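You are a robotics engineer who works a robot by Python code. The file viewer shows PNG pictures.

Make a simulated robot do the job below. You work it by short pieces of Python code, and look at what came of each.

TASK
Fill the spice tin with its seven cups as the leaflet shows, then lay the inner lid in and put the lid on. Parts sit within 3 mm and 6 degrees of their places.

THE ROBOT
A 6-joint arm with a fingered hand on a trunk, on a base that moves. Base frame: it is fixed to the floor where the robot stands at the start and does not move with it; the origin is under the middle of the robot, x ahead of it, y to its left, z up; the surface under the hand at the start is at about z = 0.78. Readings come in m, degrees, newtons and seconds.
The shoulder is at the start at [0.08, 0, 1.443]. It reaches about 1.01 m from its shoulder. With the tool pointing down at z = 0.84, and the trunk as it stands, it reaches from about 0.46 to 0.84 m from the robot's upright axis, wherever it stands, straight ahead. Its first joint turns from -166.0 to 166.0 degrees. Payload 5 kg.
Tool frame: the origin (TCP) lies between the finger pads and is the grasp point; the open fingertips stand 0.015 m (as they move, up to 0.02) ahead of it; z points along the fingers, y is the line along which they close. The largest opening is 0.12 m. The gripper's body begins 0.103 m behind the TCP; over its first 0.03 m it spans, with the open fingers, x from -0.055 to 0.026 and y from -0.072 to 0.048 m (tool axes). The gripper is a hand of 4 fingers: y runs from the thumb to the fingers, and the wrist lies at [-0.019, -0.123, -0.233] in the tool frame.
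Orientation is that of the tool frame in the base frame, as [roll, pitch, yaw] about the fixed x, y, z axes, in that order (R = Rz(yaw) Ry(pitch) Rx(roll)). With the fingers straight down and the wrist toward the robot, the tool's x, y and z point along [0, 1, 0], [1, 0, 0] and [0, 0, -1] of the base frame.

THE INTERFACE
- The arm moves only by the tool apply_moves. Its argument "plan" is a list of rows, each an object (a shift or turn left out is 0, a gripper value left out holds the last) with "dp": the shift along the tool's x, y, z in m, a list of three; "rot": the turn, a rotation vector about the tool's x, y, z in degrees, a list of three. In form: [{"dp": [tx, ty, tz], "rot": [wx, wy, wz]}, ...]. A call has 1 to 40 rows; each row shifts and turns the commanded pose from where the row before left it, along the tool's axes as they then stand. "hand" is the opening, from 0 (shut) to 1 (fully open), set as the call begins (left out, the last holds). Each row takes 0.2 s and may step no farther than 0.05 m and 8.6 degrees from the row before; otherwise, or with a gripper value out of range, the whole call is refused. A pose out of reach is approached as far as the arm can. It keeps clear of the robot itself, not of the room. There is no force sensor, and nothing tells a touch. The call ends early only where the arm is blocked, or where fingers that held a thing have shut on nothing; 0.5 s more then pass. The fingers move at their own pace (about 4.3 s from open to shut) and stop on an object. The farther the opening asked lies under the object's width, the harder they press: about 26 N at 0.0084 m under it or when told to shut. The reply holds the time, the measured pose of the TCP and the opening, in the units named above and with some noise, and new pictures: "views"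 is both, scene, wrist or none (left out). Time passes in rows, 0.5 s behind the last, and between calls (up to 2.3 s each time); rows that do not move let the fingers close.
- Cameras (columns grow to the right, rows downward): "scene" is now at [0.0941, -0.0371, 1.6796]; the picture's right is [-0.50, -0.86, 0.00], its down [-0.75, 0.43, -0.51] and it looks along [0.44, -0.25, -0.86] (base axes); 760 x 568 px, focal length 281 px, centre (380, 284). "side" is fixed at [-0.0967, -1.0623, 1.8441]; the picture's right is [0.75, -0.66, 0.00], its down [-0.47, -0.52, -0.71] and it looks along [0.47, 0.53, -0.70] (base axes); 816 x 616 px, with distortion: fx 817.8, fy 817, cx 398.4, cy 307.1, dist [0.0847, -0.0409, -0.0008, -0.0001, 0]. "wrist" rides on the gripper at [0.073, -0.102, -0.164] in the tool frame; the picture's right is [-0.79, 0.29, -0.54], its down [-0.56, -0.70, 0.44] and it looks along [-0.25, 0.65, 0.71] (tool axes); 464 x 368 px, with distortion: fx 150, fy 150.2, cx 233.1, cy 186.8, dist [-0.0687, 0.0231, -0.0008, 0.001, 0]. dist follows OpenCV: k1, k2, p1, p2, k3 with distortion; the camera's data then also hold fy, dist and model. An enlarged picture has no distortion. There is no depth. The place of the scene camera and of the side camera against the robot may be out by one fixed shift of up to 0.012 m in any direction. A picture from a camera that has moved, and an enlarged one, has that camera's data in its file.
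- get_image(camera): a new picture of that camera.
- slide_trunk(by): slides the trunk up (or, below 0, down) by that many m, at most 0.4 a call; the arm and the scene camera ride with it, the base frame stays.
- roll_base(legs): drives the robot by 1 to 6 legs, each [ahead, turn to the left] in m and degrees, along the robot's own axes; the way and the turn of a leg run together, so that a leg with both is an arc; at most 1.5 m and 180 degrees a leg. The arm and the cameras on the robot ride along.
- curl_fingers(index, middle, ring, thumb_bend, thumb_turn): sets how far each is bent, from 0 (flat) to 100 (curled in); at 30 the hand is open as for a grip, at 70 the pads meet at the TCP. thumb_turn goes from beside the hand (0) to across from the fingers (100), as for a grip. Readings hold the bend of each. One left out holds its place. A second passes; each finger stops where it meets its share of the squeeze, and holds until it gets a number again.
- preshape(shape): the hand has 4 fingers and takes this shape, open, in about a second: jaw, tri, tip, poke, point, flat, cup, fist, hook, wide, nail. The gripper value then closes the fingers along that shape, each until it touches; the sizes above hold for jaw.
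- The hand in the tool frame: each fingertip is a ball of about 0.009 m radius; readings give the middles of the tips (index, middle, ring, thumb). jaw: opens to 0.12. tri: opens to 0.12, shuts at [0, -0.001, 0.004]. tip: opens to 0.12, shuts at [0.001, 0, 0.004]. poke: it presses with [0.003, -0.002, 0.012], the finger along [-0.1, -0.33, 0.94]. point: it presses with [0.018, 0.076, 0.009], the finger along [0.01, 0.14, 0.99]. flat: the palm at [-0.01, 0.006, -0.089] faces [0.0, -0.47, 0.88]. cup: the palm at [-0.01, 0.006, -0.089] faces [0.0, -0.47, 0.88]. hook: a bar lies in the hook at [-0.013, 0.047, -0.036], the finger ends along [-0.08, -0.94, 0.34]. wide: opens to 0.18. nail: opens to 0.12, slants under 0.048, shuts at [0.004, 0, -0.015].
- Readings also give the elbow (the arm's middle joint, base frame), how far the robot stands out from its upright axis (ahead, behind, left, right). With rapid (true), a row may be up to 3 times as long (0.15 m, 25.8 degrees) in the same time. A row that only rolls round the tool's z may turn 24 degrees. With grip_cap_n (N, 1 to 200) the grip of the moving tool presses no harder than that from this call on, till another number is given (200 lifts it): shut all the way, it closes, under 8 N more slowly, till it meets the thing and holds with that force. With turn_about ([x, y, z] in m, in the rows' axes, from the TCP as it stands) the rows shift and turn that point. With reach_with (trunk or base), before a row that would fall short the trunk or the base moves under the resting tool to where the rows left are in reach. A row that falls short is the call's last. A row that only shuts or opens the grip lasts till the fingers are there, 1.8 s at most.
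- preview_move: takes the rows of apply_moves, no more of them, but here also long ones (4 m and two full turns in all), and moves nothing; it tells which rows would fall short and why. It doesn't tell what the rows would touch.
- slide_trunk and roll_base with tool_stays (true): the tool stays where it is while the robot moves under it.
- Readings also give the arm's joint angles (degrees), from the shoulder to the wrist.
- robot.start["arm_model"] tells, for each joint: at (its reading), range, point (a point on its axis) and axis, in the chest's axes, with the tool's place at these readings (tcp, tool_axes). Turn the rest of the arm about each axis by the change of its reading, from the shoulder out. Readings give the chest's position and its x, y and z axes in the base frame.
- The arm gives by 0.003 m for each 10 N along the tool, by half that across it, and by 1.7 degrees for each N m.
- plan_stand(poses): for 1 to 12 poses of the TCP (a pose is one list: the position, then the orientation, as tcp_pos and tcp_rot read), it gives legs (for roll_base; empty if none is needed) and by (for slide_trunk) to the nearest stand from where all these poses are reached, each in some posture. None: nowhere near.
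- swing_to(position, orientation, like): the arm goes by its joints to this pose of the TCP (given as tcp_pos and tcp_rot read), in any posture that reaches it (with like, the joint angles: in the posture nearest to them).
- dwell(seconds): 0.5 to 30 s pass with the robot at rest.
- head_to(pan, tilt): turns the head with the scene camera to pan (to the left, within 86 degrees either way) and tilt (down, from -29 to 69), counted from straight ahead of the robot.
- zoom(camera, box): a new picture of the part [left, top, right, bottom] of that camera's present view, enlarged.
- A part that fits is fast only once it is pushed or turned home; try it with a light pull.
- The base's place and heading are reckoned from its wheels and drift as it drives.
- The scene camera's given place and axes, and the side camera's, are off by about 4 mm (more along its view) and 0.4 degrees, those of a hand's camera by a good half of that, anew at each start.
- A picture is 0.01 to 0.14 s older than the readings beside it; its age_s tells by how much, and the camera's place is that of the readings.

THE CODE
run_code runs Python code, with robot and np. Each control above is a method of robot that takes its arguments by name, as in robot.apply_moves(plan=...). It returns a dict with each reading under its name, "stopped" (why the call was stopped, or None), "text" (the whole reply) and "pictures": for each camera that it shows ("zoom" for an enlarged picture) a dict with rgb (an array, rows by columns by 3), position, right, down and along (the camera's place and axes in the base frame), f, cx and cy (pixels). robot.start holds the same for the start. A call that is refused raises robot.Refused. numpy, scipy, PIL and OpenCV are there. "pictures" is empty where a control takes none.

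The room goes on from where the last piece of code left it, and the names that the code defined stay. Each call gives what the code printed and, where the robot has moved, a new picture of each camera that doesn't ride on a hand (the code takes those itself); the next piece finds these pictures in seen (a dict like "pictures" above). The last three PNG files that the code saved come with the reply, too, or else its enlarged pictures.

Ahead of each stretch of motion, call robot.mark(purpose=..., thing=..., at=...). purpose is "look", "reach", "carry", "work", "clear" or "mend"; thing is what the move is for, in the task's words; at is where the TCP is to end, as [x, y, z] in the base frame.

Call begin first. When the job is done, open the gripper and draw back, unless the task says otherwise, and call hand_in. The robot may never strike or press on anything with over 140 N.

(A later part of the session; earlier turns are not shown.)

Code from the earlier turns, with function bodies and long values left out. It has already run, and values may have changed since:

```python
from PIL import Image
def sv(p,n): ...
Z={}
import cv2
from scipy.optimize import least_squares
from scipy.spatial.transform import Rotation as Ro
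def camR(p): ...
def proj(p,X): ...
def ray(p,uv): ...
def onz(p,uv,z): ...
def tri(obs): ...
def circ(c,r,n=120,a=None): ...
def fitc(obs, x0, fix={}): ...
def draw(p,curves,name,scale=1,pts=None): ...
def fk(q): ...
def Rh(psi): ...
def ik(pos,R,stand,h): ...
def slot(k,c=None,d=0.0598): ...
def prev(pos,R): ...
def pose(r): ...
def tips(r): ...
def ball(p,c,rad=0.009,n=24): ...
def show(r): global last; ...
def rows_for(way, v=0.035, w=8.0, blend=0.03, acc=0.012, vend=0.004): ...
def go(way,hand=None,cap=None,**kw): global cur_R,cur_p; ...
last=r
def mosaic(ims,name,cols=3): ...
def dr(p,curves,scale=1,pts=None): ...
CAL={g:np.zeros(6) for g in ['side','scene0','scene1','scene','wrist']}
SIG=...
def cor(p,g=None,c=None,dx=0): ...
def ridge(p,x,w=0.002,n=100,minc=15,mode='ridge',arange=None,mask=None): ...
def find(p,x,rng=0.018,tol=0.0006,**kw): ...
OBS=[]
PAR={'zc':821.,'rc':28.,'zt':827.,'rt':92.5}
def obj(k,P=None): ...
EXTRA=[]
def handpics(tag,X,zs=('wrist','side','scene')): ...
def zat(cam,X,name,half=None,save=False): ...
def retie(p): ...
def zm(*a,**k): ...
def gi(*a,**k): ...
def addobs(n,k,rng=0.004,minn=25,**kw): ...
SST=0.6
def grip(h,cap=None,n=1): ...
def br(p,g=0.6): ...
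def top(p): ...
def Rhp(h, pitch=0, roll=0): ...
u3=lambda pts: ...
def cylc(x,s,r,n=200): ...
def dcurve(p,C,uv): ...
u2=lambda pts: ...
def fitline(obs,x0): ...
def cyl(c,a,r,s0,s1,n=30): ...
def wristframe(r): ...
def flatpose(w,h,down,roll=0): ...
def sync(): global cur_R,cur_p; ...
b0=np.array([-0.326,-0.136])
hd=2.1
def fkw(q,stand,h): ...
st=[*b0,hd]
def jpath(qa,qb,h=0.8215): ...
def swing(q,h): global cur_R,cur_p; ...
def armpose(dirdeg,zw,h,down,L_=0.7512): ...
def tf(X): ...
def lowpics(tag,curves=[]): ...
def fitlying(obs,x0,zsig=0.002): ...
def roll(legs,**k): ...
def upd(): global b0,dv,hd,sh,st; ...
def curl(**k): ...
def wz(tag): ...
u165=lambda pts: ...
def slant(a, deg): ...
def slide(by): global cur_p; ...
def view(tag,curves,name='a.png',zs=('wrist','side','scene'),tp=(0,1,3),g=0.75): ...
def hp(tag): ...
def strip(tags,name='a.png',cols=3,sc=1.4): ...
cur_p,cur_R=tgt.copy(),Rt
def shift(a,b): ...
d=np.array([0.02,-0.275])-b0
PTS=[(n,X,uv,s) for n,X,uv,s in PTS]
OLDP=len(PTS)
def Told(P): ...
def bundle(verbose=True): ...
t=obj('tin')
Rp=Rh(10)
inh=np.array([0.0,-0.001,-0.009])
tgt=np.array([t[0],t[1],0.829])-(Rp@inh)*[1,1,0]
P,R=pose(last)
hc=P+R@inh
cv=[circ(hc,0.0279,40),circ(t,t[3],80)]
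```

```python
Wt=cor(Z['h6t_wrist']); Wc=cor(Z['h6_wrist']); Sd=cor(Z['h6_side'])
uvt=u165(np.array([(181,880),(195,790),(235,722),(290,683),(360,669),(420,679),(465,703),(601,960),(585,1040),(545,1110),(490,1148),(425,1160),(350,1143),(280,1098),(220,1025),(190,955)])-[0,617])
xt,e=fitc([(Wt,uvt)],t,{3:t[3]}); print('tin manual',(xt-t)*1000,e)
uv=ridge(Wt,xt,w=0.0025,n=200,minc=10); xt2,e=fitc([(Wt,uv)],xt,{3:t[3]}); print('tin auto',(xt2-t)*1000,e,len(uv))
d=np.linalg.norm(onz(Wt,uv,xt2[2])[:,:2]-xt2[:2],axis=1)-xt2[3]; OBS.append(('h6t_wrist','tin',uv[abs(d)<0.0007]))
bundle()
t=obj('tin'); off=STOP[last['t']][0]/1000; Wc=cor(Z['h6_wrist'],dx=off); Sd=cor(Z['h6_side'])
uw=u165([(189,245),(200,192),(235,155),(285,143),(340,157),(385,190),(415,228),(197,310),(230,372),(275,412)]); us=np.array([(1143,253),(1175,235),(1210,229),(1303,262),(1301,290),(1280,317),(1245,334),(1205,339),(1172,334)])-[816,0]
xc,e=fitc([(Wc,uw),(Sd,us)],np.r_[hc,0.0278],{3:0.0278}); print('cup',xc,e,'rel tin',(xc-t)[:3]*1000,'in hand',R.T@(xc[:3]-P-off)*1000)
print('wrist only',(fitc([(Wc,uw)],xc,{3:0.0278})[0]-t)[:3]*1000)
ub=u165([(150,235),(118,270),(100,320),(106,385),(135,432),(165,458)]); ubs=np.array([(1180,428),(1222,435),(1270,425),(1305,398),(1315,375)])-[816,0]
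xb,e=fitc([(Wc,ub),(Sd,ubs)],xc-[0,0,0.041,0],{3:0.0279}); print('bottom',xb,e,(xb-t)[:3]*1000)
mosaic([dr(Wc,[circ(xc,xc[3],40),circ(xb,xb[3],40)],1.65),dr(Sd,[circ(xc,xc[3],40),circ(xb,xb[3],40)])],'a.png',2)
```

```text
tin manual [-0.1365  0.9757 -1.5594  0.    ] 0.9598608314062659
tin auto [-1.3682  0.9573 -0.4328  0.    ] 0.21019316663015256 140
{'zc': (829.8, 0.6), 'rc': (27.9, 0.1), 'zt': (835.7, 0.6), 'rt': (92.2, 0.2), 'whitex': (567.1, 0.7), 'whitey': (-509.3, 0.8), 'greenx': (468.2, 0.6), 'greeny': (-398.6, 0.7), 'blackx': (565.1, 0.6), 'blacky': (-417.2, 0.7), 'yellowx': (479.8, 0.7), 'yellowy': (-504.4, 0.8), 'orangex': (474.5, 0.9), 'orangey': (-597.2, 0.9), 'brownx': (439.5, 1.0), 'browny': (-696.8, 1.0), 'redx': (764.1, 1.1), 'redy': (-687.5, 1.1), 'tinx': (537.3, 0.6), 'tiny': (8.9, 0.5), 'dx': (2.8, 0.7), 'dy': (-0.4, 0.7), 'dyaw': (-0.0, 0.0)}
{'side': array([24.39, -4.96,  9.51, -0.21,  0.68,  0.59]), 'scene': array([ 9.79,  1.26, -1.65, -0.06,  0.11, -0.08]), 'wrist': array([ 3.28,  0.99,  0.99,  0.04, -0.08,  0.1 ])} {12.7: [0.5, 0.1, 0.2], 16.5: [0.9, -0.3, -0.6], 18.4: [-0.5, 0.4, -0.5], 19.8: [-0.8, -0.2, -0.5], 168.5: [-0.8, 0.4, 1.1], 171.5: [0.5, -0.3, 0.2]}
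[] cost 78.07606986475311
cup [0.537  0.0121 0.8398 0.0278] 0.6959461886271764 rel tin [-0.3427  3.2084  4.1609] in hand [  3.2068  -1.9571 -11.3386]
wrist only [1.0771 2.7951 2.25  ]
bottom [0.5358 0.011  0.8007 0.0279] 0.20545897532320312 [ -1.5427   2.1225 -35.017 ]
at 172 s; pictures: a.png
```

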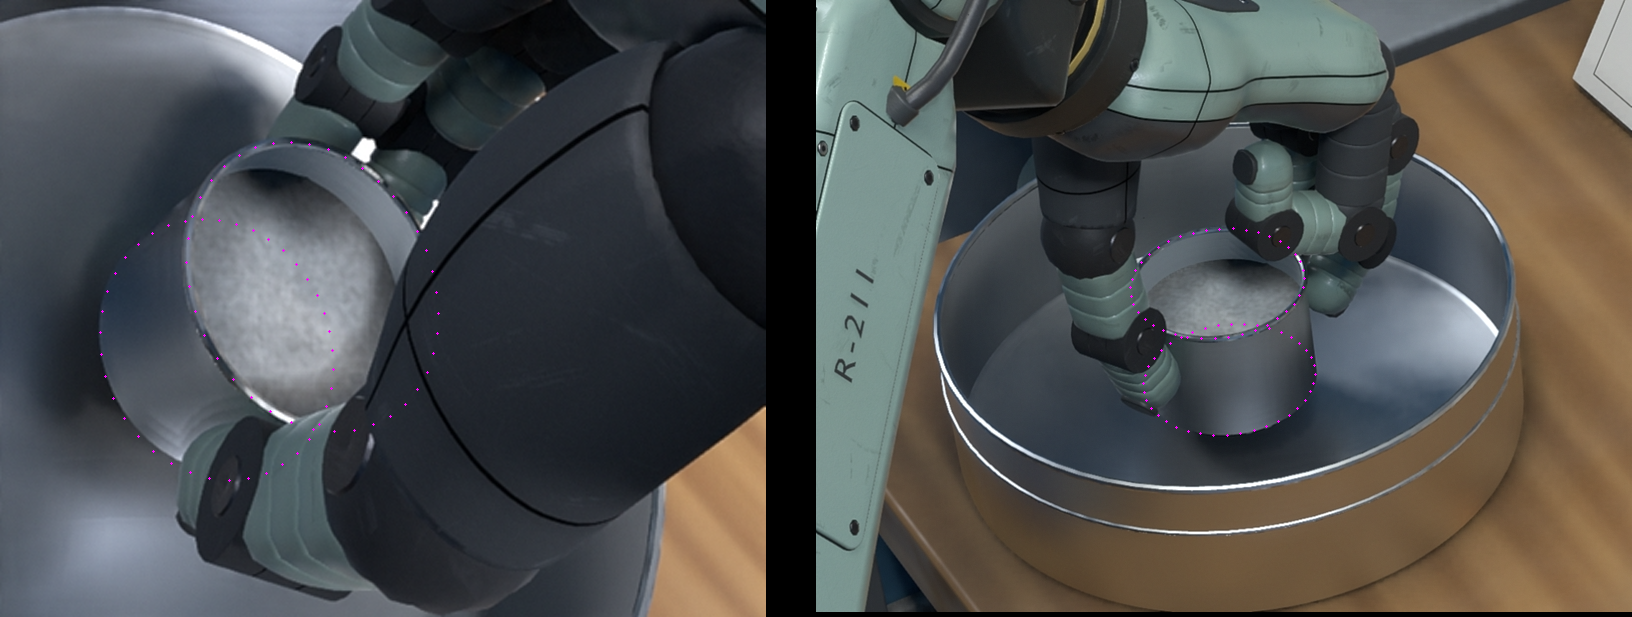

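```python
HC=0.0408; RC=0.0279
def cupgeo(v):
    Rr=Ro.from_rotvec([v[3],v[4],0]).as_matrix(); return np.array(v[:3]),Rr
def cupring(v,h,r=RC,n=40,a=None):
    b,Rr=cupgeo(v); return circ([0,0,h],r,n,a)@Rr.T+b
def ringres(p,uv,v,h,r):
    b,Rr=cupgeo(v); o=(p['position']-b)@Rr; d=ray(p,uv)@Rr; X=o+d*((h-o[2])/d[:,2])[:,None]; return (np.linalg.norm(X[:,:2],axis=1)-r)*1000
def fitcup(obs,v0):
    s=least_squares(lambda v:np.concatenate([ringres(p,uv,v,h,r)*np.sqrt(10/max(len(uv),10)) for p,uv,h,r in obs if len(uv)]+[np.array(v[3:])*3]),v0,x_scale=[.001,.001,.001,.02,.02],loss='soft_l1',f_scale=0.4)
    return s.x,np.sqrt(np.mean(s.fun**2))
v,e=fitcup([(Wc,uw,HC,RC),(Sd,us,HC,RC),(Wc,ub,0,RC),(Sd,ubs,0,RC)],np.r_[xb[:3],0,0]); print((v[:3]-t[:3])*1000,np.degrees(v[3:]),e)
v1,e=fitcup([(Wc,uw,HC,RC),(Wc,ub,0,RC)],np.r_[xb[:3],0,0]); print((v1[:3]-t[:3])*1000,np.degrees(v1[3:]),e)
Wt=cor(Z['h6t_wrist'],dx=off); Ts=cor(Z['tin_side']); 
print('floor',fitc([(Wt,u165(np.array([(228,772),(280,738),(340,725),(400,737),(435,760)])-[0,617])),(Ts,[(160,345),(230,275),(330,229),(435,213),(540,227),(620,262),(670,308)])],t-[0,0,0.05,0],{0:t[0],1:t[1],3:t[3]-0.0006}))
print('outside bottom',fitc([(Ts,[(135,462),(200,541),(290,580),(390,592),(500,577),(600,536),(670,467),(699,400)])],t-[0,0,0.05,0],{0:t[0],1:t[1],3:t[3]+0.0004}))
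```

```text
[ -1.1909   3.0368 -35.9522] [0.4214 0.538 ] 0.5555209384957477
[ -0.8711   1.9061 -37.0261] [-1.5665  1.4563] 0.2364413888982846
floor (array([0.5373, 0.0089, 0.7853, 0.0916]), 1.2373483645369214)
outside bottom (array([0.5373, 0.0089, 0.7826, 0.0926]), 0.4736219594360063)
at 172 s; pictures: none, as the robot has not moved
```

```python
want=np.array(last['tcp_pos'])+[0.0009,-0.0023,-0.0147]
go([(want-[0,0.0004,-0.0003],Rp)],v=0.006,acc=0.004,vend=0.002); print('miss',(np.array(last['tcp_pos'])-want)*1000)
hp('h7_wrist'); zat('side',circ(t,0.1),'h7_side'); zat('wrist',circ(t,0.1),'h7t_wrist')
def tinoff(n):
    W_=cor(Z[n]); x=obj('tin').copy()
    for w in (0.004,0.002):
        uv=ridge(W_,x,w=w,n=200,minc=10); x,e=fitc([(W_,uv)],x,{3:x[3]})
    d=np.linalg.norm(onz(W_,uv,x[2])[:,:2]-x[:2],axis=1)-x[3]; uv=uv[abs(d)<0.0006]; x,e=fitc([(W_,uv)],x,{3:x[3]})
    print('tin seen off by',((x-obj('tin'))*1000)[:3].round(2),len(uv),round(e,2)); return (obj('tin')-x)[:3],uv
off,_=tinoff('h7t_wrist'); ZS=t[2]-0.0103
cv=[circ([t[0],t[1],ZS],RC,40),circ([t[0],t[1],ZS-HC],RC,40),circ(t,t[3],80)]
mosaic([dr(cor(Z['h7_wrist'],dx=off),cv,1.65),dr(cor(Z['h7_side']),cv)],'a.png',2)
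```

```text
5 rows
{'stopped': None, 't': 172.7, 'tcp_pos': [0.5408, 0.0079, 0.8164], 'tcp_rot': [179.6, 0.0, 99.7], 'grip_width': 0.0484, 'bend': [53.0, 55.0, 100.0, 53.0, 100.0], 'fingertips': [[0.0114, 0.0333, 0.0044], [-0.0108, 0.0312, 0.0048], [-0.0325, -0.0053, -0.0779], [-0.0005, -0.0377, 0.0042]], 'joint angles': [-58.1, 6.6, 0.0, 109.6, -17.9, -83.1, 26.9]}
  cmd [0.5399 0.0069 0.8139] err mm [0.9 1.  2.5]
miss [0.9 0.6 2.8]
tin seen off by [0.66 1.16 0.29] 142 0.22
at 173 s; pictures: scene, side, a.png
```

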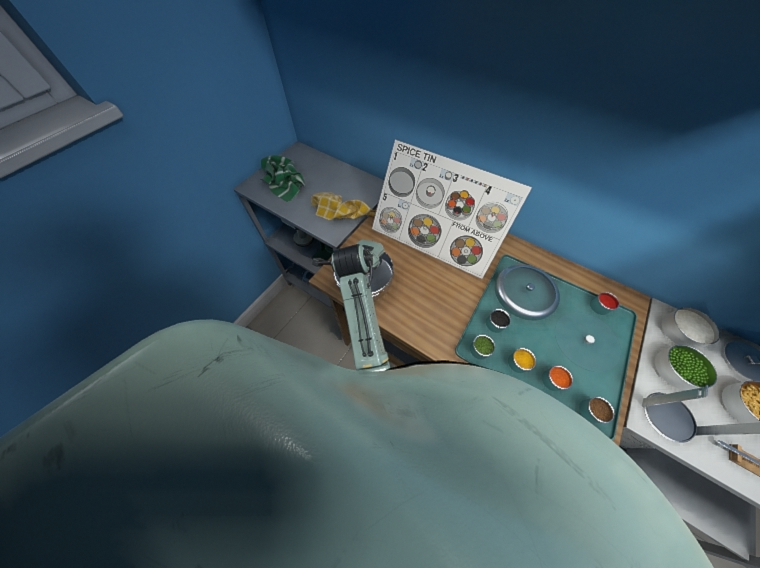

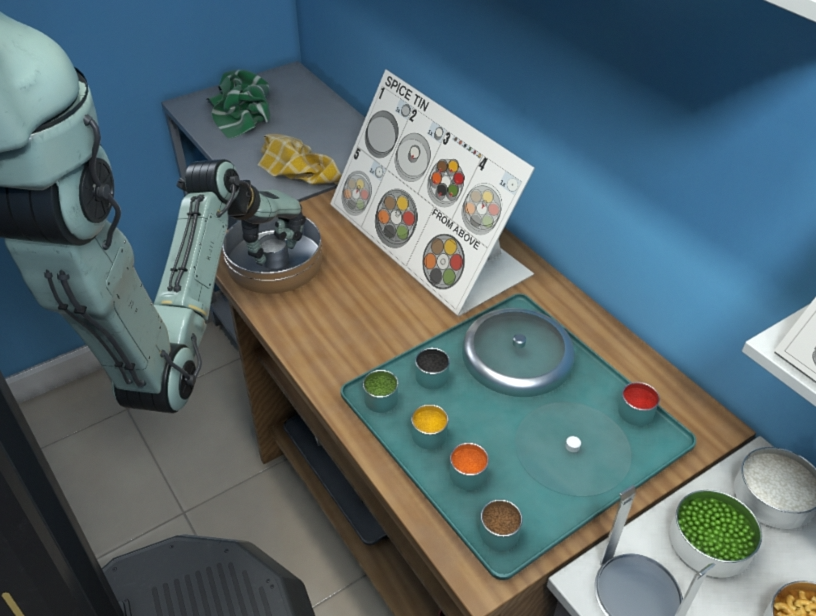

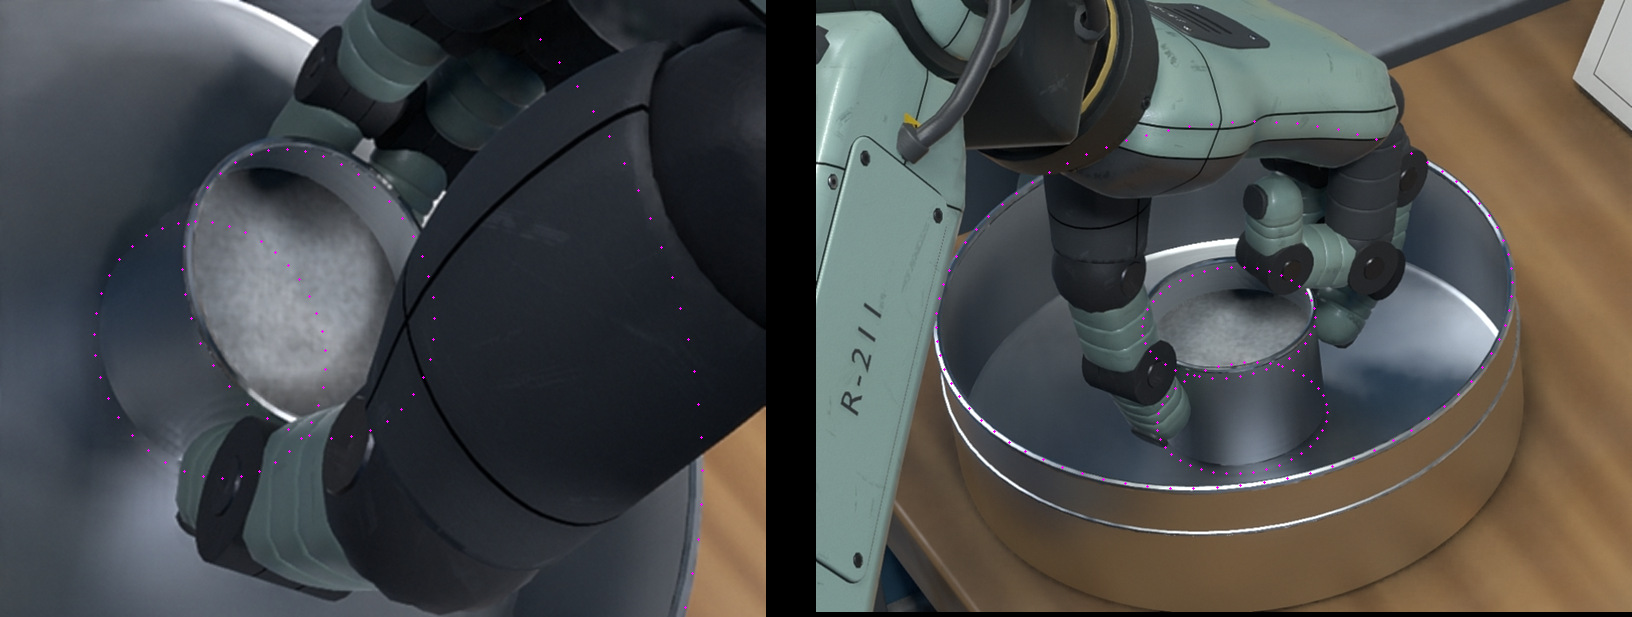

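```python
robot.mark(purpose='clear',thing='white cup',at=[0.54,0.008,0.88])
go([(cur_p+[0,0,0.0015],Rp)],v=0.006,acc=0.004)
grip(0.6)
hp('h8_wrist'); zat('side',circ(t,0.1),'h8_side'); zat('wrist',circ(t,0.1),'h8t_wrist')
off,_=tinoff('h8t_wrist')
mosaic([dr(cor(Z['h8_wrist'],dx=off),cv,1.65),dr(cor(Z['h8_side']),cv)],'a.png',2)
```

```text
1 rows
{'stopped': None, 't': 173.1, 'tcp_pos': [0.5409, 0.0079, 0.8167], 'tcp_rot': [179.7, 0.0, 99.9], 'grip_width': 0.0489, 'bend': [53.0, 55.0, 100.0, 53.0, 100.0], 'fingertips': [[0.0114, 0.0333, 0.0044], [-0.0108, 0.0312, 0.0048], [-0.0325, -0.0053, -0.0779], [-0.0005, -0.0377, 0.0042]], 'joint angles': [-58.1, 6.6, 0.0, 109.6, -17.9, -83.2, 26.9]}
  cmd [0.5399 0.0069 0.8154] err mm [1.  1.  1.3]
{'stopped': None, 't': 174.6, 'tcp_pos': [0.5407, 0.0062, 0.815], 'tcp_rot': [179.7, 0.1, 99.9], 'grip_width': 0.0732, 'bend': [46.0, 46.0, 96.0, 45.0, 100.0], 'fingertips': [[0.0123, 0.0439, 0.0046], [-0.0109, 0.0447, 0.005], [-0.0328, -0.0081, -0.0663], [-0.0004, -0.0474, 0.0039]], 'joint angles': [-58.1, 6.5, 0.0, 109.5, -18.0, -83.1, 26.9]}
  cmd [0.5399 0.0069 0.8154] err mm [ 0.8 -0.7 -0.4]
tin seen off by [ 0.85 -0.56  0.34] 135 0.21
at 175 s; pictures: scene, side, a.png
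```

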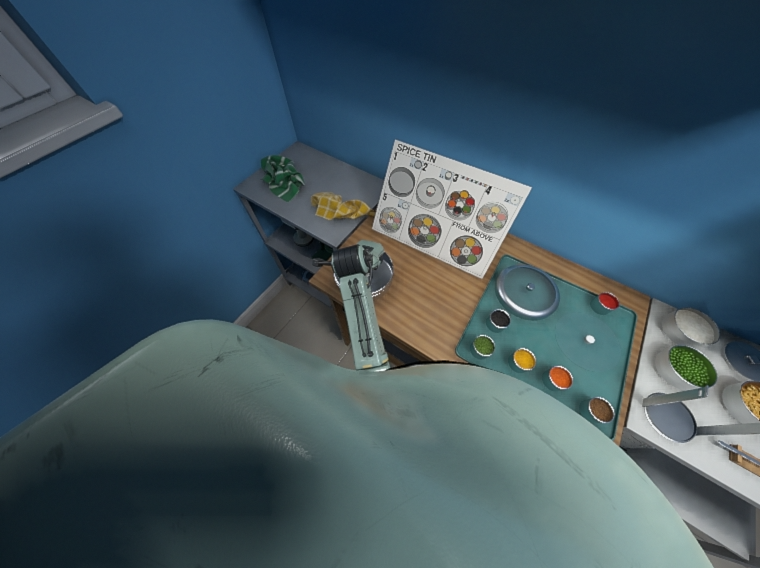

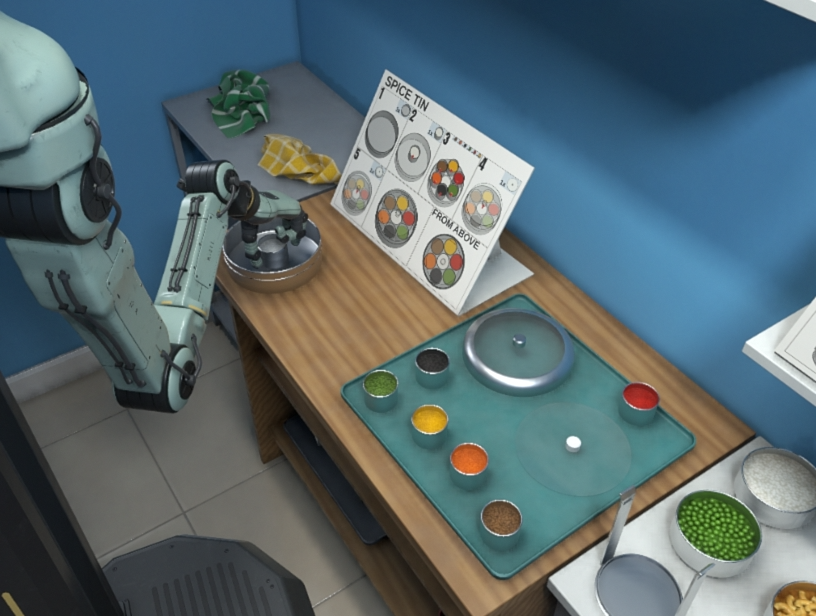

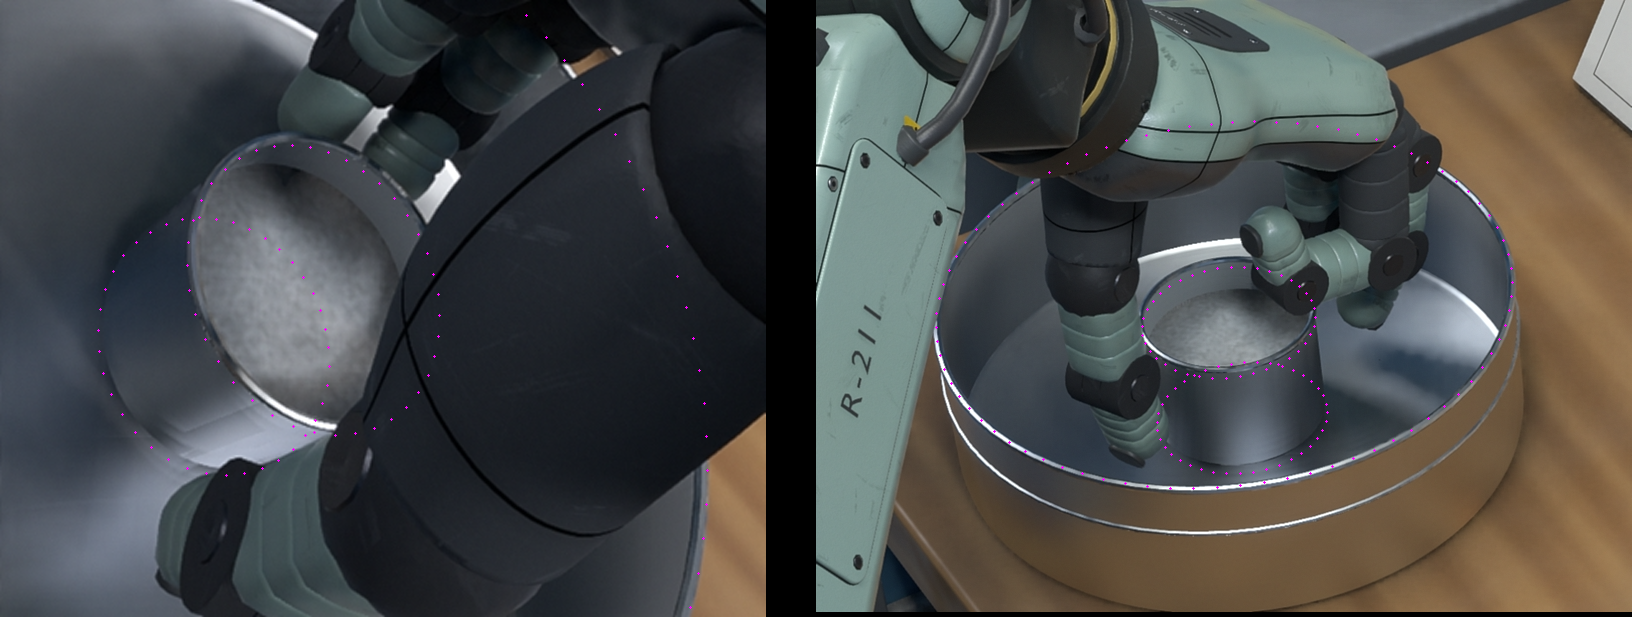

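```python
Wc=cor(Z['h8_wrist'],dx=off); Sd=cor(Z['h8_side'])
uw=u165([(192,240),(203,185),(238,147),(285,135),(340,150),(385,183),(418,222),(200,305),(235,375),(285,417),(325,427)]); us=np.array([(1143,318),(1150,293),(1180,268),(1225,257),(1155,350),(1190,367),(1230,369),(1275,354),(1305,328)])-[816,0]
xc,e=fitc([(Wc,uw),(Sd,us)],np.r_[t[:2],ZS,RC],{3:RC}); print('rel tin',(xc-t)[:3]*1000,e)
print('wrist only',(fitc([(Wc,uw)],xc,{3:RC})[0]-t)[:3]*1000)
o=[(p,ridge(p,xc,w=0.0015,minc=8)) for p in(Wc,Sd)]; xc2,e=fitc(o,xc,{3:RC}); print('auto',(xc2-t)[:3]*1000,e,[len(a[1]) for a in o])
mosaic([dr(Wc,[circ(xc2,RC,40),circ(xc2-[0,0,HC,0],RC,40)],2,pts=o[0][1]),dr(Sd,[circ(xc2,RC,40),circ(xc2-[0,0,HC,0],RC,40)],3,pts=o[1][1])[700:1448,800:1728]],'a.png',2)
```

```text
rel tin [-0.2665  1.4257 -7.4597] 0.668480964507947
wrist only [ 0.044   1.1929 -8.226 ]
auto [-0.3253  0.6354 -6.4204] 0.4419572779831946 [27, 32]
at 175 s; pictures: a.png
```

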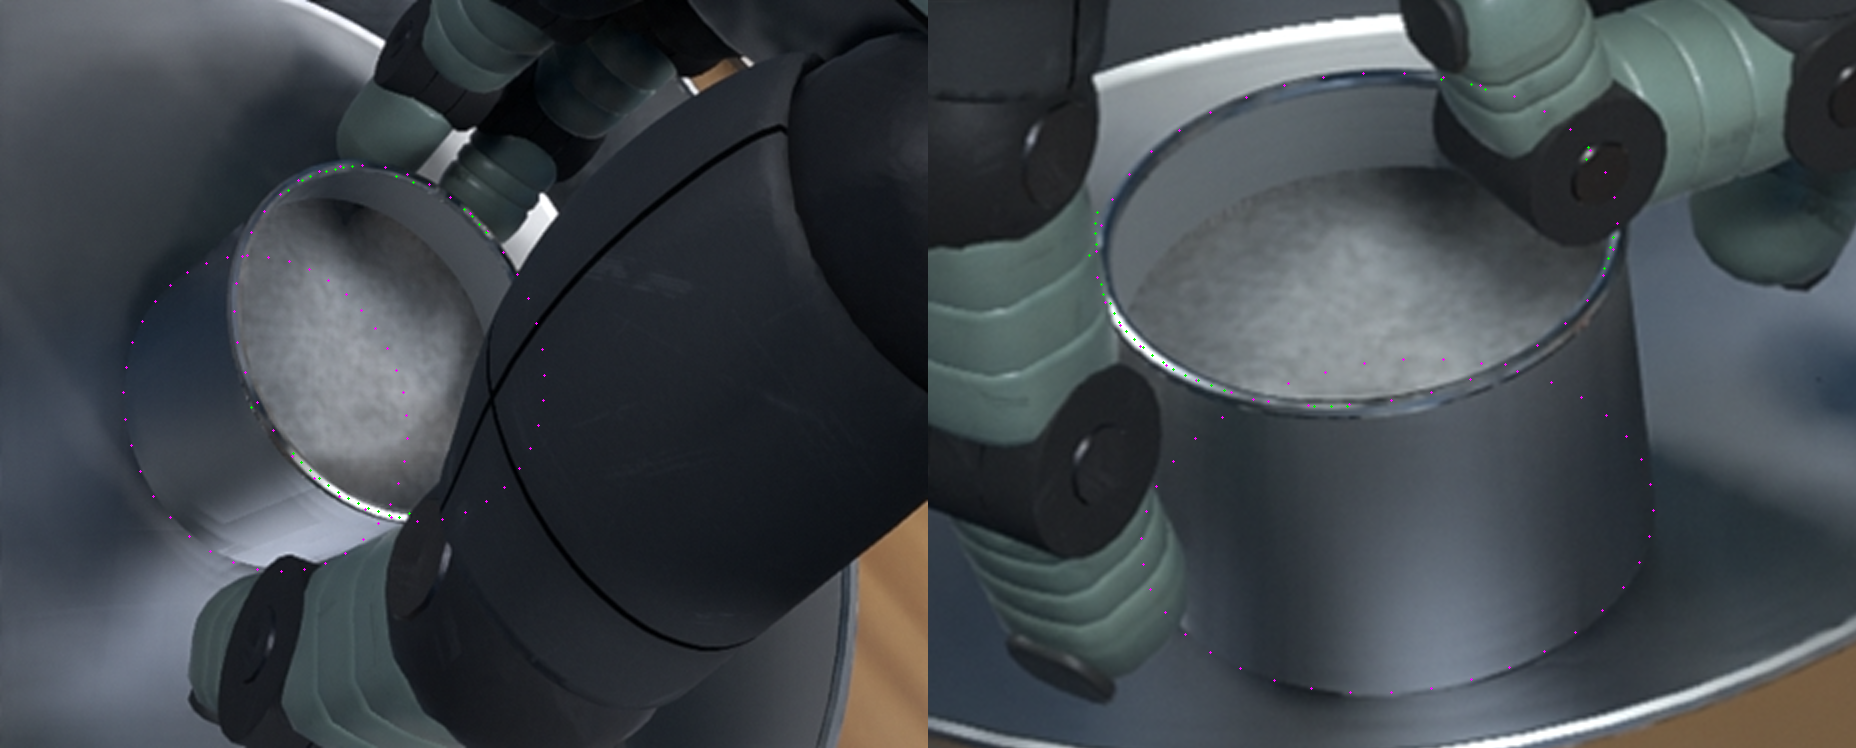

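```python
def intool(n,uv,x):
    q=cor(Z[n]); P,R=pose(q['r']); o=R.T@(q['position']-P); d=ray(q,uv)[0]@R; return (o+d*(x-o[0])/d[0])*1000
print('thumb IP grip',intool('h7_wrist',u165([(226,490)]),0.0125),intool('h7_side',[(1157-816,378)],-0.0105),Z['h7_side']['r']['fingertips'][3])
print('thumb IP open',intool('h8_wrist',u165([(211,523)]),0.0125),intool('h8_side',[(1141-816,388)],-0.0105),Z['h8_side']['r']['fingertips'][3])
print('thumb IP pure side grip',intool('h5_side',[(1064-816,298)],-0.0105),'70',intool('h4_side',[(1046-816,296)],-0.0105),'81',intool('h3_side',[(1027-816,203)],-0.0105))
print('thumb MCP',intool('h5_side',[(1057-816,196)],-0.008),intool('h7_side',[(1130-816,278)],-0.008))
print('index DIP tri grip',intool('h7_wrist',u165([(316,68)]),0.022),'tip grip',intool('h5_wrist',u165([(447,50)]),0.0135),'side 81',intool('h3_side',[(1434-816,217)],-0.007),'70',intool('h4_side',[(1421-816,312)],-0.007),'grip',intool('h5_side',[(1391-816,314)],-0.007))
print('index DIP/PIP tri',intool('g16_wrist',u165([(437,160)]),0.022),intool('g16_wrist',u165([(506,75)]),0.023),Z['g16_wrist']['r']['fingertips'][0])
print('ring DIP,PIP open',intool('h8_side',[(1305-816,291)],-0.045),intool('h8_side',[(1392-816,265)],-0.047),'grip',intool('h7_side',[(1292-816,269)],-0.045),intool('h7_side',[(1375-816,268)],-0.047))
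Image.fromarray(np.hstack([cv2.resize(br(Z[n],0.7)[150:420,160:680],None,fx=2,fy=2,interpolation=cv2.INTER_CUBIC) for n in('h4_side','h5_side')])).save('a.png')
zm('side',[205,195,341,297],'dummy',False);
```

```text
thumb IP grip [ 12.5    -50.4684 -26.7024] [-10.5    -44.6652 -19.3733] [-0.0005, -0.0377, 0.0042]
thumb IP open [ 12.5    -55.1651 -25.7764] [-10.5    -52.5828 -23.0124] [-0.0004, -0.0474, 0.0039]
thumb IP pure side grip [-10.5    -42.7263 -21.6991] 70 [-10.5    -47.5702 -22.8264] 81 [-10.5    -52.2316 -23.6471]
thumb MCP [ -8.     -45.8718 -59.4503] [ -8.     -46.8283 -60.4142]
index DIP tri grip [ 22.      36.7905 -15.7985] tip grip [ 13.5     29.2874 -21.6841] side 81 [ -7.      54.3646 -16.0462] 70 [ -7.      52.1027 -14.3791] grip [ -7.      44.3488 -12.9762]
index DIP/PIP tri [ 22.      36.7264 -16.2213] [ 23.      47.4393 -41.2139] [0.0106, 0.0307, 0.0051]
ring DIP,PIP open [-45.     -10.0212 -53.0983] [-47.      25.3086 -42.0239] grip [-45.     -12.8426 -61.5529] [-47.      19.2376 -42.4404]
at 175 s; pictures: none, as the robot has not moved
```

View /workdir/runs/start0/a.png

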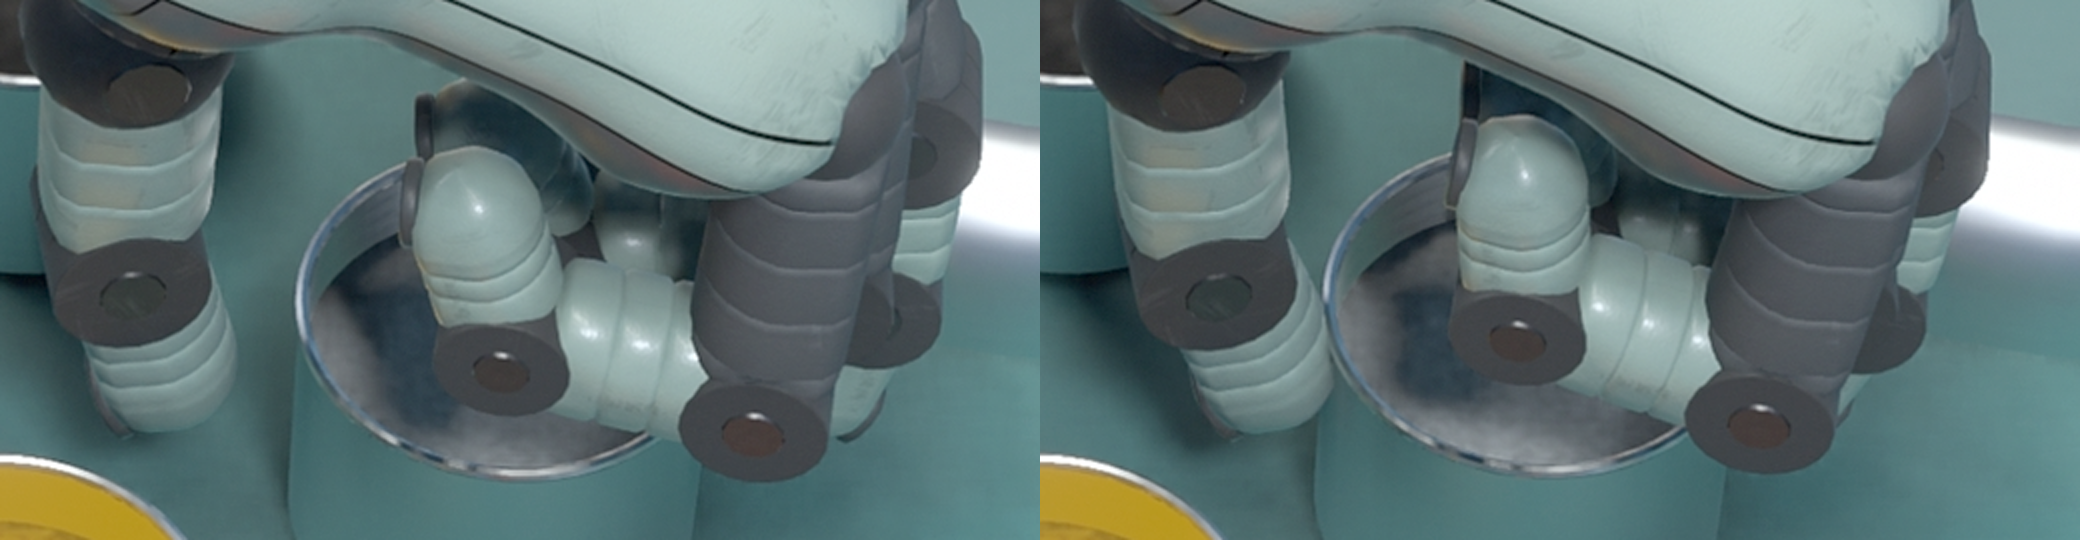

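```python
PAR['zs']=PAR['zt']-7.0
PH={'yellow':-3,'red':-63-1.0,'green':-123-0.5,'black':177,'orange':117+0.5,'brown':57+1.0}
HD={'green':-27,'black':76,'orange':16.5,'brown':-43,'red':37,'yellow':87}
PK={'green':-30,'black':28,'orange':-15,'brown':-40,'red':-12,'yellow':15}
hz=last['chest position'][2]
for k in HD:
    print(k,[ (ik([*slot(k,obj('tin')),z],Rh(HD[k]),st,hz)[0].round(0).tolist()) for z in (0.82,0.888)], ik([*obj(k)[:2],0.888],Rh(PK[k]),st,hz)[0].round(0))
INH=np.array([0.0005,-0.0015,-0.008])
def reach(k,inh=INH,rise=True,hand=0.6):
    c=obj(k); R=Rh(PK[k]); g=c[:3]-R@inh
    robot.mark(purpose='reach',thing=k+' cup',at=g.tolist())
    way=([(np.r_[cur_p[:2],0.878],cur_R)] if rise else [])+[(np.r_[g[:2],0.878],R),(g,R)]
    go(way,hand=hand,blend=0.025,v=0.04,acc=0.009,vend=0.002)
reach('green'); hp('green0')
x,uv=find(cor(Z['green0']),obj('green'),rng=0.004,minc=8); P,R=pose(last); print('in tool',R.T@(x[:3]-P)*1000,len(uv))
def survey(tag,ks):
    t=obj('tin'); ims=[]
    pics=[cor(zat(cam,circ(t,0.1),tag+'_'+cam)) for cam in('side','scene')]
    offs=[]
    for q in pics:
        x,uv=find(q,t,rng=0.005,n=160); x,e=fitc([(q,uv)],x,{2:t[2],3:t[3]}); offs.append((t-x)[:3]); print('tin seen off',((x-t)*1000)[:2].round(2),len(uv))
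    for q,o in zip(pics,offs): q['position']=q['position']+o
    out={}; pp=[[],[]]
    for k in ks:
        s=np.r_[slot(k,t),PAR['zs']/1000,RC]; ob=[]; each=[]
        for i,q in enumerate(pics):
            x,uv=find(q,s,rng=0.0035,w=0.0014,minc=8); ob.append((q,uv)); pp[i]+=list(uv)
            if len(uv)>10: x,_=fitc([(q,uv)],x,{2:s[2],3:RC})
            each.append((((x-s)*1000)[:2].round(1).tolist(),len(uv)))
        x,e=fitc(ob,s,{3:RC}); out[k]=x; d=(x-t)*1000
        print(k,'off slot',((x-s)*1000)[:3].round(1),'r,phi',round(np.hypot(*d[:2]),1),round(np.degrees(np.arctan2(d[1],d[0])),1),'rms',round(e,2),each)
    for q,p_ in zip(pics,pp):
        im=dr(q,[circ(np.r_[slot(k,t),PAR['zs']/1000],RC,36) for k in ks],1.5); ims.append(im)
    mosaic(ims,'b.png',2); return out
sv_=survey('s1',['white'])
Image.fromarray(dr(cor(Z['green0']),[circ(x,RC,40)],1.5,pts=uv)).save('a.png')
```

```text
green [[-65.0, 6.0, 0.0, 111.0, -36.0, -102.0, 61.0], [-65.0, 10.0, 0.0, 118.0, -38.0, -111.0, 54.0]] [ -4. -10.   0. 141. -10. -95.  12.]
black [[-45.0, 6.0, 0.0, 111.0, 27.0, -91.0, -42.0], [-45.0, 10.0, 0.0, 118.0, 27.0, -101.0, -37.0]] [  11.   11.    0.  117.   31. -104.  -43.]
orange [[-65.0, 8.0, 0.0, 108.0, -18.0, -84.0, 27.0], [-65.0, 12.0, 0.0, 115.0, -18.0, -94.0, 23.0]] [ 32.   7.   0. 122.  21. -97. -27.]
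brown [[-68.0, 27.0, 0.0, 81.0, -39.0, -106.0, 82.0], [-68.0, 29.0, 0.0, 88.0, -41.0, -113.0, 75.0]] [ 39.  11.   0. 118.  10. -92. -13.]
red [[-42.0, 6.0, 0.0, 111.0, 8.0, -81.0, -12.0], [-42.0, 10.0, 0.0, 118.0, 8.0, -92.0, -10.0]] [ 18.  45.   0.  59.  15. -70. -25.]
yellow [[-38.0, 23.0, 0.0, 86.0, 34.0, -93.0, -61.0], [-38.0, 26.0, 0.0, 94.0, 35.0, -101.0, -55.0]] [  27.    6.    0.  124.   33. -107.  -44.]
19 rows
{'stopped': None, 't': 178.9, 'tcp_pos': [0.4675, -0.4007, 0.8226], 'tcp_rot': [179.8, -0.1, 60.0], 'grip_width': 0.0726, 'bend': [46.0, 46.0, 95.0, 45.0, 100.0], 'fingertips': [[0.0119, 0.045, 0.0052], [-0.0109, 0.0447, 0.005], [-0.0335, -0.0081, -0.0645], [-0.0001, -0.0464, 0.0036]], 'joint angles': [-4.0, -15.1, 0.0, 133.0, -9.6, -81.8, 14.1]}
  cmd [ 0.4693 -0.3998  0.8218] err mm [-1.7639 -0.8869  0.7545]
in tool [ 2.3228 -1.6516 -7.2473] 52
tin seen off [-0.13  0.1 ] 122
tin seen off [-1.39  0.41] 153
white off slot [ 0.2  1.1 -0. ] r,phi 1.1 77.8 rms 0.17 [([0.2, 1.1], 59), ([0.2, 1.0], 72)]
at 179 s; pictures: scene, side, a.png
```

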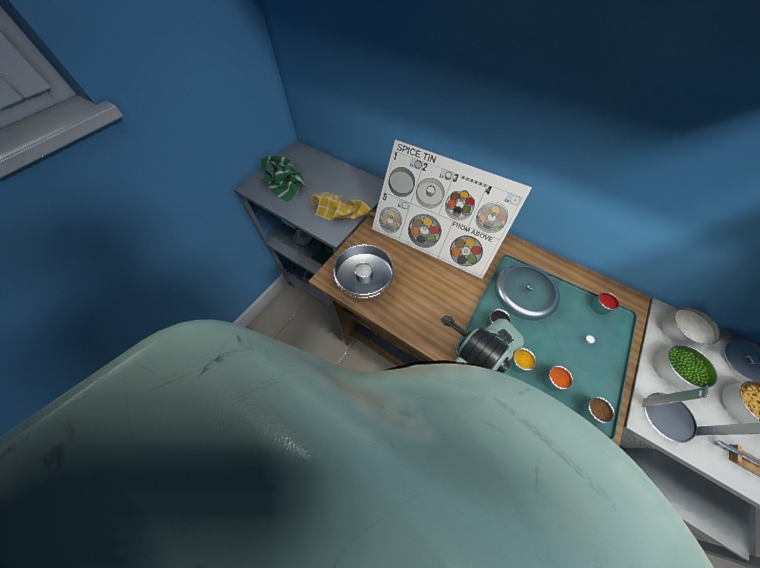

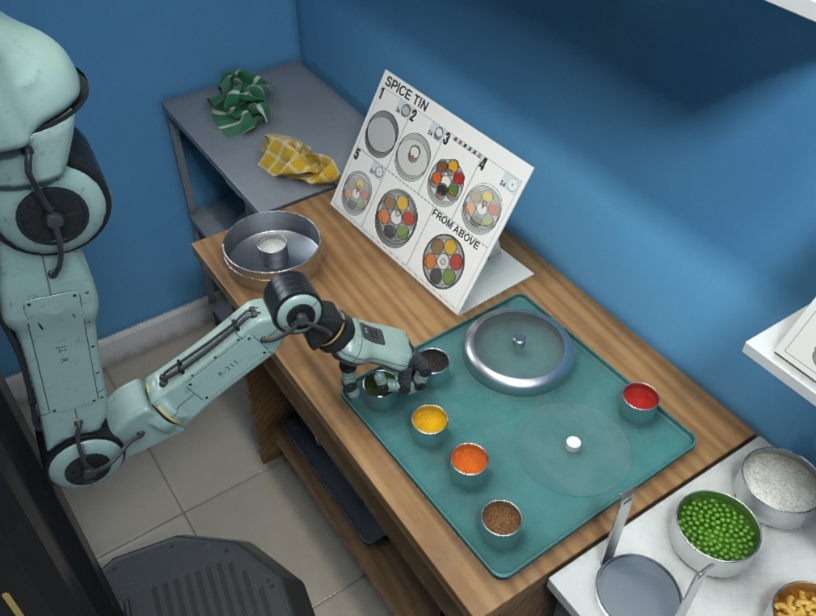

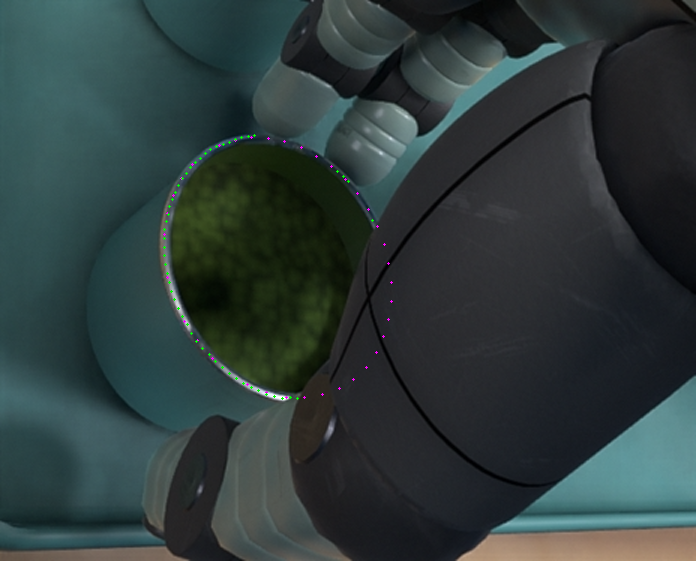

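```python
robot.mark(purpose='reach',thing='green cup',at=cur_p.tolist())
r=grip(0,7)
print(r['text'][:600])
```

```text
{'stopped': None, 't': 180.6, 'tcp_pos': [0.4675, -0.4006, 0.8226], 'tcp_rot': [179.8, 0.0, 60.0], 'grip_width': 0.0485, 'bend': [54.0, 55.0, 98.0, 54.0, 100.0], 'fingertips': [[0.0116, 0.0323, 0.0051], [-0.0117, 0.0312, 0.0047], [-0.0329, -0.0079, -0.0704], [0.0, -0.0371, 0.0037]], 'joint angles': [-4.0, -15.1, 0.0, 133.0, -9.7, -81.8, 14.1]}
  cmd [ 0.4693 -0.3998  0.8218] err mm [-1.7639 -0.7869  0.7545]
t: 180.6
tcp_pos: [0.4675, -0.4006, 0.8226]
tcp_rot: [179.8, 0.0, 60.0]
grip_width: 0.0485
shape: tri
bend: [54.0, 55.0, 98.0, 54.0, 100.0]
fingertips: [[0.0116, 0.0323, 0.0051], [-0.0117, 0.0312, 0.0047], [-0.0329, -0.0079, -0.0704], [0.0, -0.0371, 0.0037]]
joint angles: [-4.0, -15.1, 0.0, 133.0, -9.7, -81.8, 14.1]
elbow: [0.0406, -0.2758, 0.9305]
joints allow a turn about the tool's z of: [60.0, -90.0]
trunk travel left (down, up): [-0.612, 0.228]
robot x, y, heading: [0.0322, -0.2673, -18.0]
stands out: [0.527, 0.296, 0.338, 0.338]
chest position: [0.0319, -0.2689, 1.3334]
chest axes: [[0.9
at 181 s; pictures: scene, side
```

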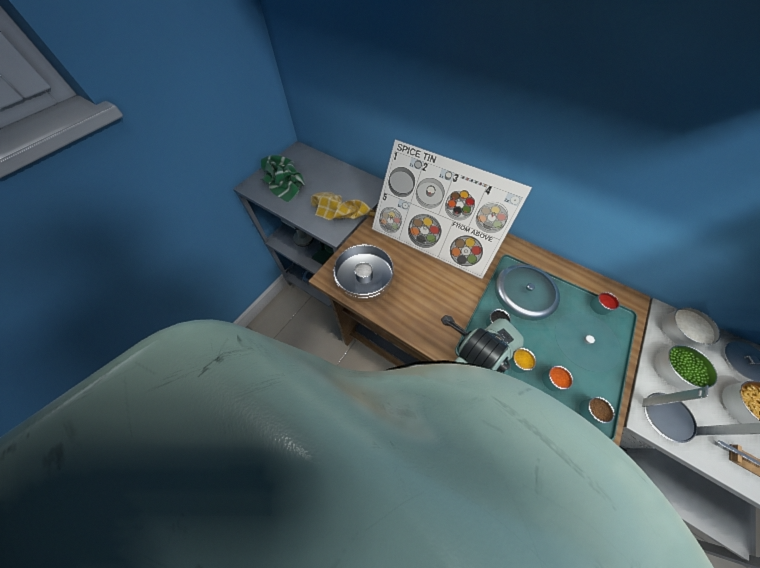

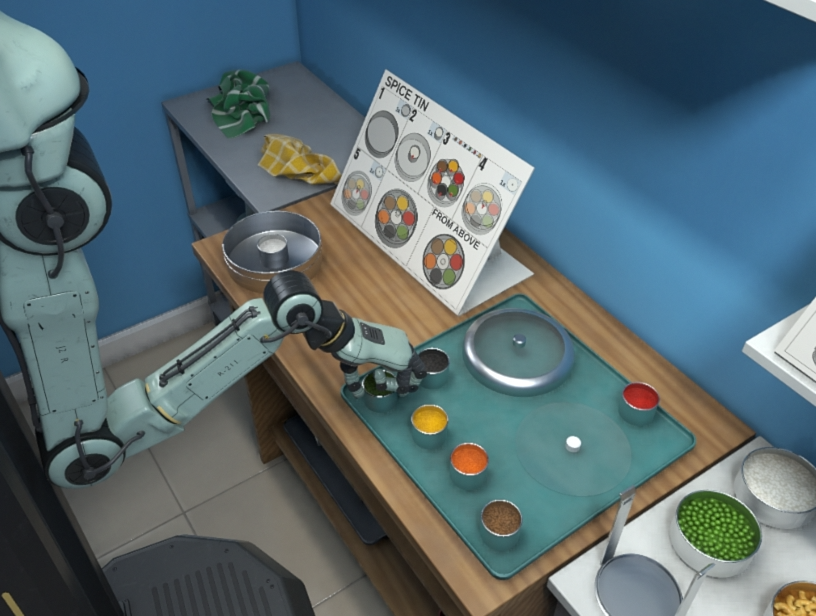

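```python
def inhand(tag,guess=INH):
    hp(tag); q=cor(Z[tag]); p,R=pose(Z[tag]['r'])
    x0=np.r_[p+R@guess,RC]; x,uv=find(q,x0,rng=0.008,minc=8)
    # pose implied by camera data (less noise than readings)
    print(tag,'rim',(x*1000).round(1),len(uv),'in tool',(R.T@(x[:3]-p)*1000).round(1),'width',Z[tag]['r']['grip_width'])
    return x,uv,q
x,uv,q=inhand('g0')
print(obj('green'))
q2=dict(q); q2['rgb']=br(q,0.75)
mosaic([dr(q2,[circ(x,x[3],40)],2)],'a.png',1)
print(Z['g0']['position'],Z['g0']['r']['tcp_pos'],Z['g0']['r']['fingertips'])
```

```text
g0 rim [ 466.1 -397.3  830.6   27.9] 41 in tool [ 2.2 -2.9 -8. ] width 0.0485
[ 0.4682 -0.3986  0.8298  0.0279]
[ 0.4155 -0.2864  0.9864] [0.4675, -0.4006, 0.8226] [[0.0116, 0.0323, 0.0051], [-0.0117, 0.0312, 0.0047], [-0.0329, -0.0079, -0.0704], [0.0, -0.0371, 0.0037]]
at 181 s; pictures: a.png
```

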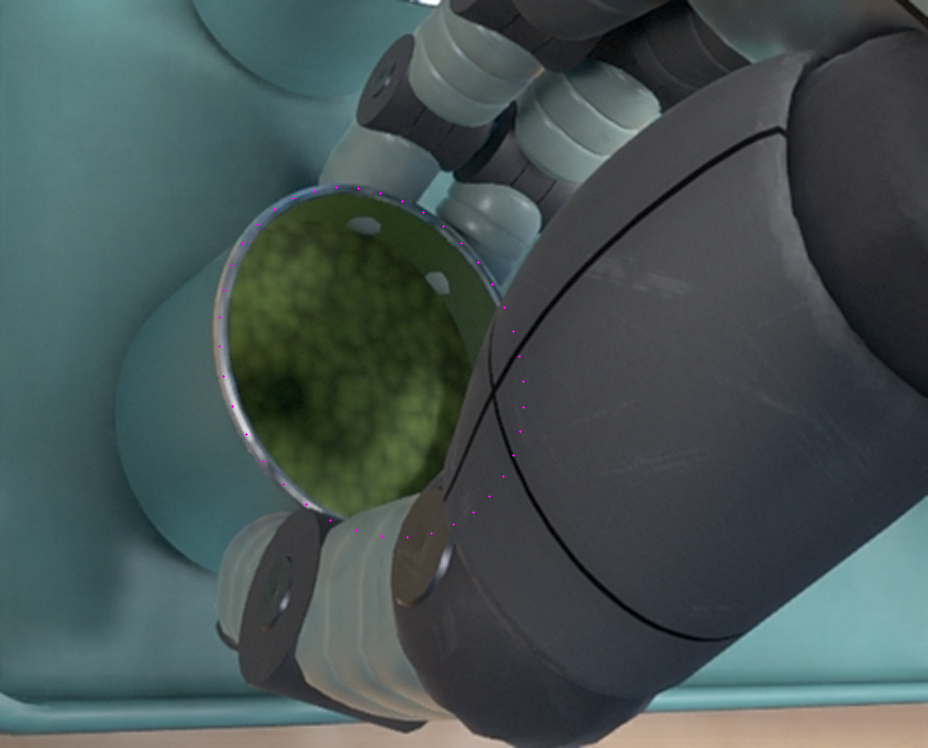

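```python
def carry(k,inh,zc=0.887,zh=0.877,d=0.0598):
    R=Rh(HD[k]); s=np.r_[slot(k,obj('tin'),d),PAR['zs']/1000]; g=s-R@inh
    robot.mark(purpose='carry',thing=k+' cup',at=g.tolist())
    go([(np.r_[cur_p[:2],zc],cur_R),(np.r_[g[:2],zc],R),(np.r_[g[:2],zh],R)],blend=[0.015,0.02],v=0.024,acc=0.006,vend=0.002)
    return g
inh=np.array([0.0018,-0.0024,-0.0078])
g=carry('green',inh)
x,uv,q=inhand('g1',inh)
t=obj('tin'); zat('wrist',circ(t,0.1),'g1t'); off,uvt=tinoff('g1t')
print('slot',slot('green',t)*1000,'cup rel',(x[:3]+off)*1000)
strip(['g0','g1','g1t'])
```

```text
23 rows
{'stopped': None, 't': 185.5, 'tcp_pos': [0.5046, -0.0437, 0.8764], 'tcp_rot': [179.6, 0.0, 63.2], 'grip_width': 0.048, 'bend': [55.0, 56.0, 100.0, 54.0, 100.0], 'fingertips': [[0.0116, 0.0323, 0.0051], [-0.011, 0.0297, 0.0049], [-0.033, -0.0048, -0.0782], [0.0019, -0.0375, 0.0039]], 'joint angles': [-64.4, 9.3, 0.0, 117.2, -38.0, -109.3, 54.6]}
  cmd [ 0.5057 -0.0436  0.877 ] err mm [-1.0553 -0.0591 -0.6   ]
g1 rim [502.9 -40.4 884.2  27.9] 25 in tool [ 2.2 -3.  -7.8] width 0.048
tin seen off by [-0.9   0.39 -0.31] 139 0.2
slot [504.3341 -40.9475] cup rel [503.8031 -40.7758 884.4975]
at 186 s; pictures: scene, side, a.png
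```

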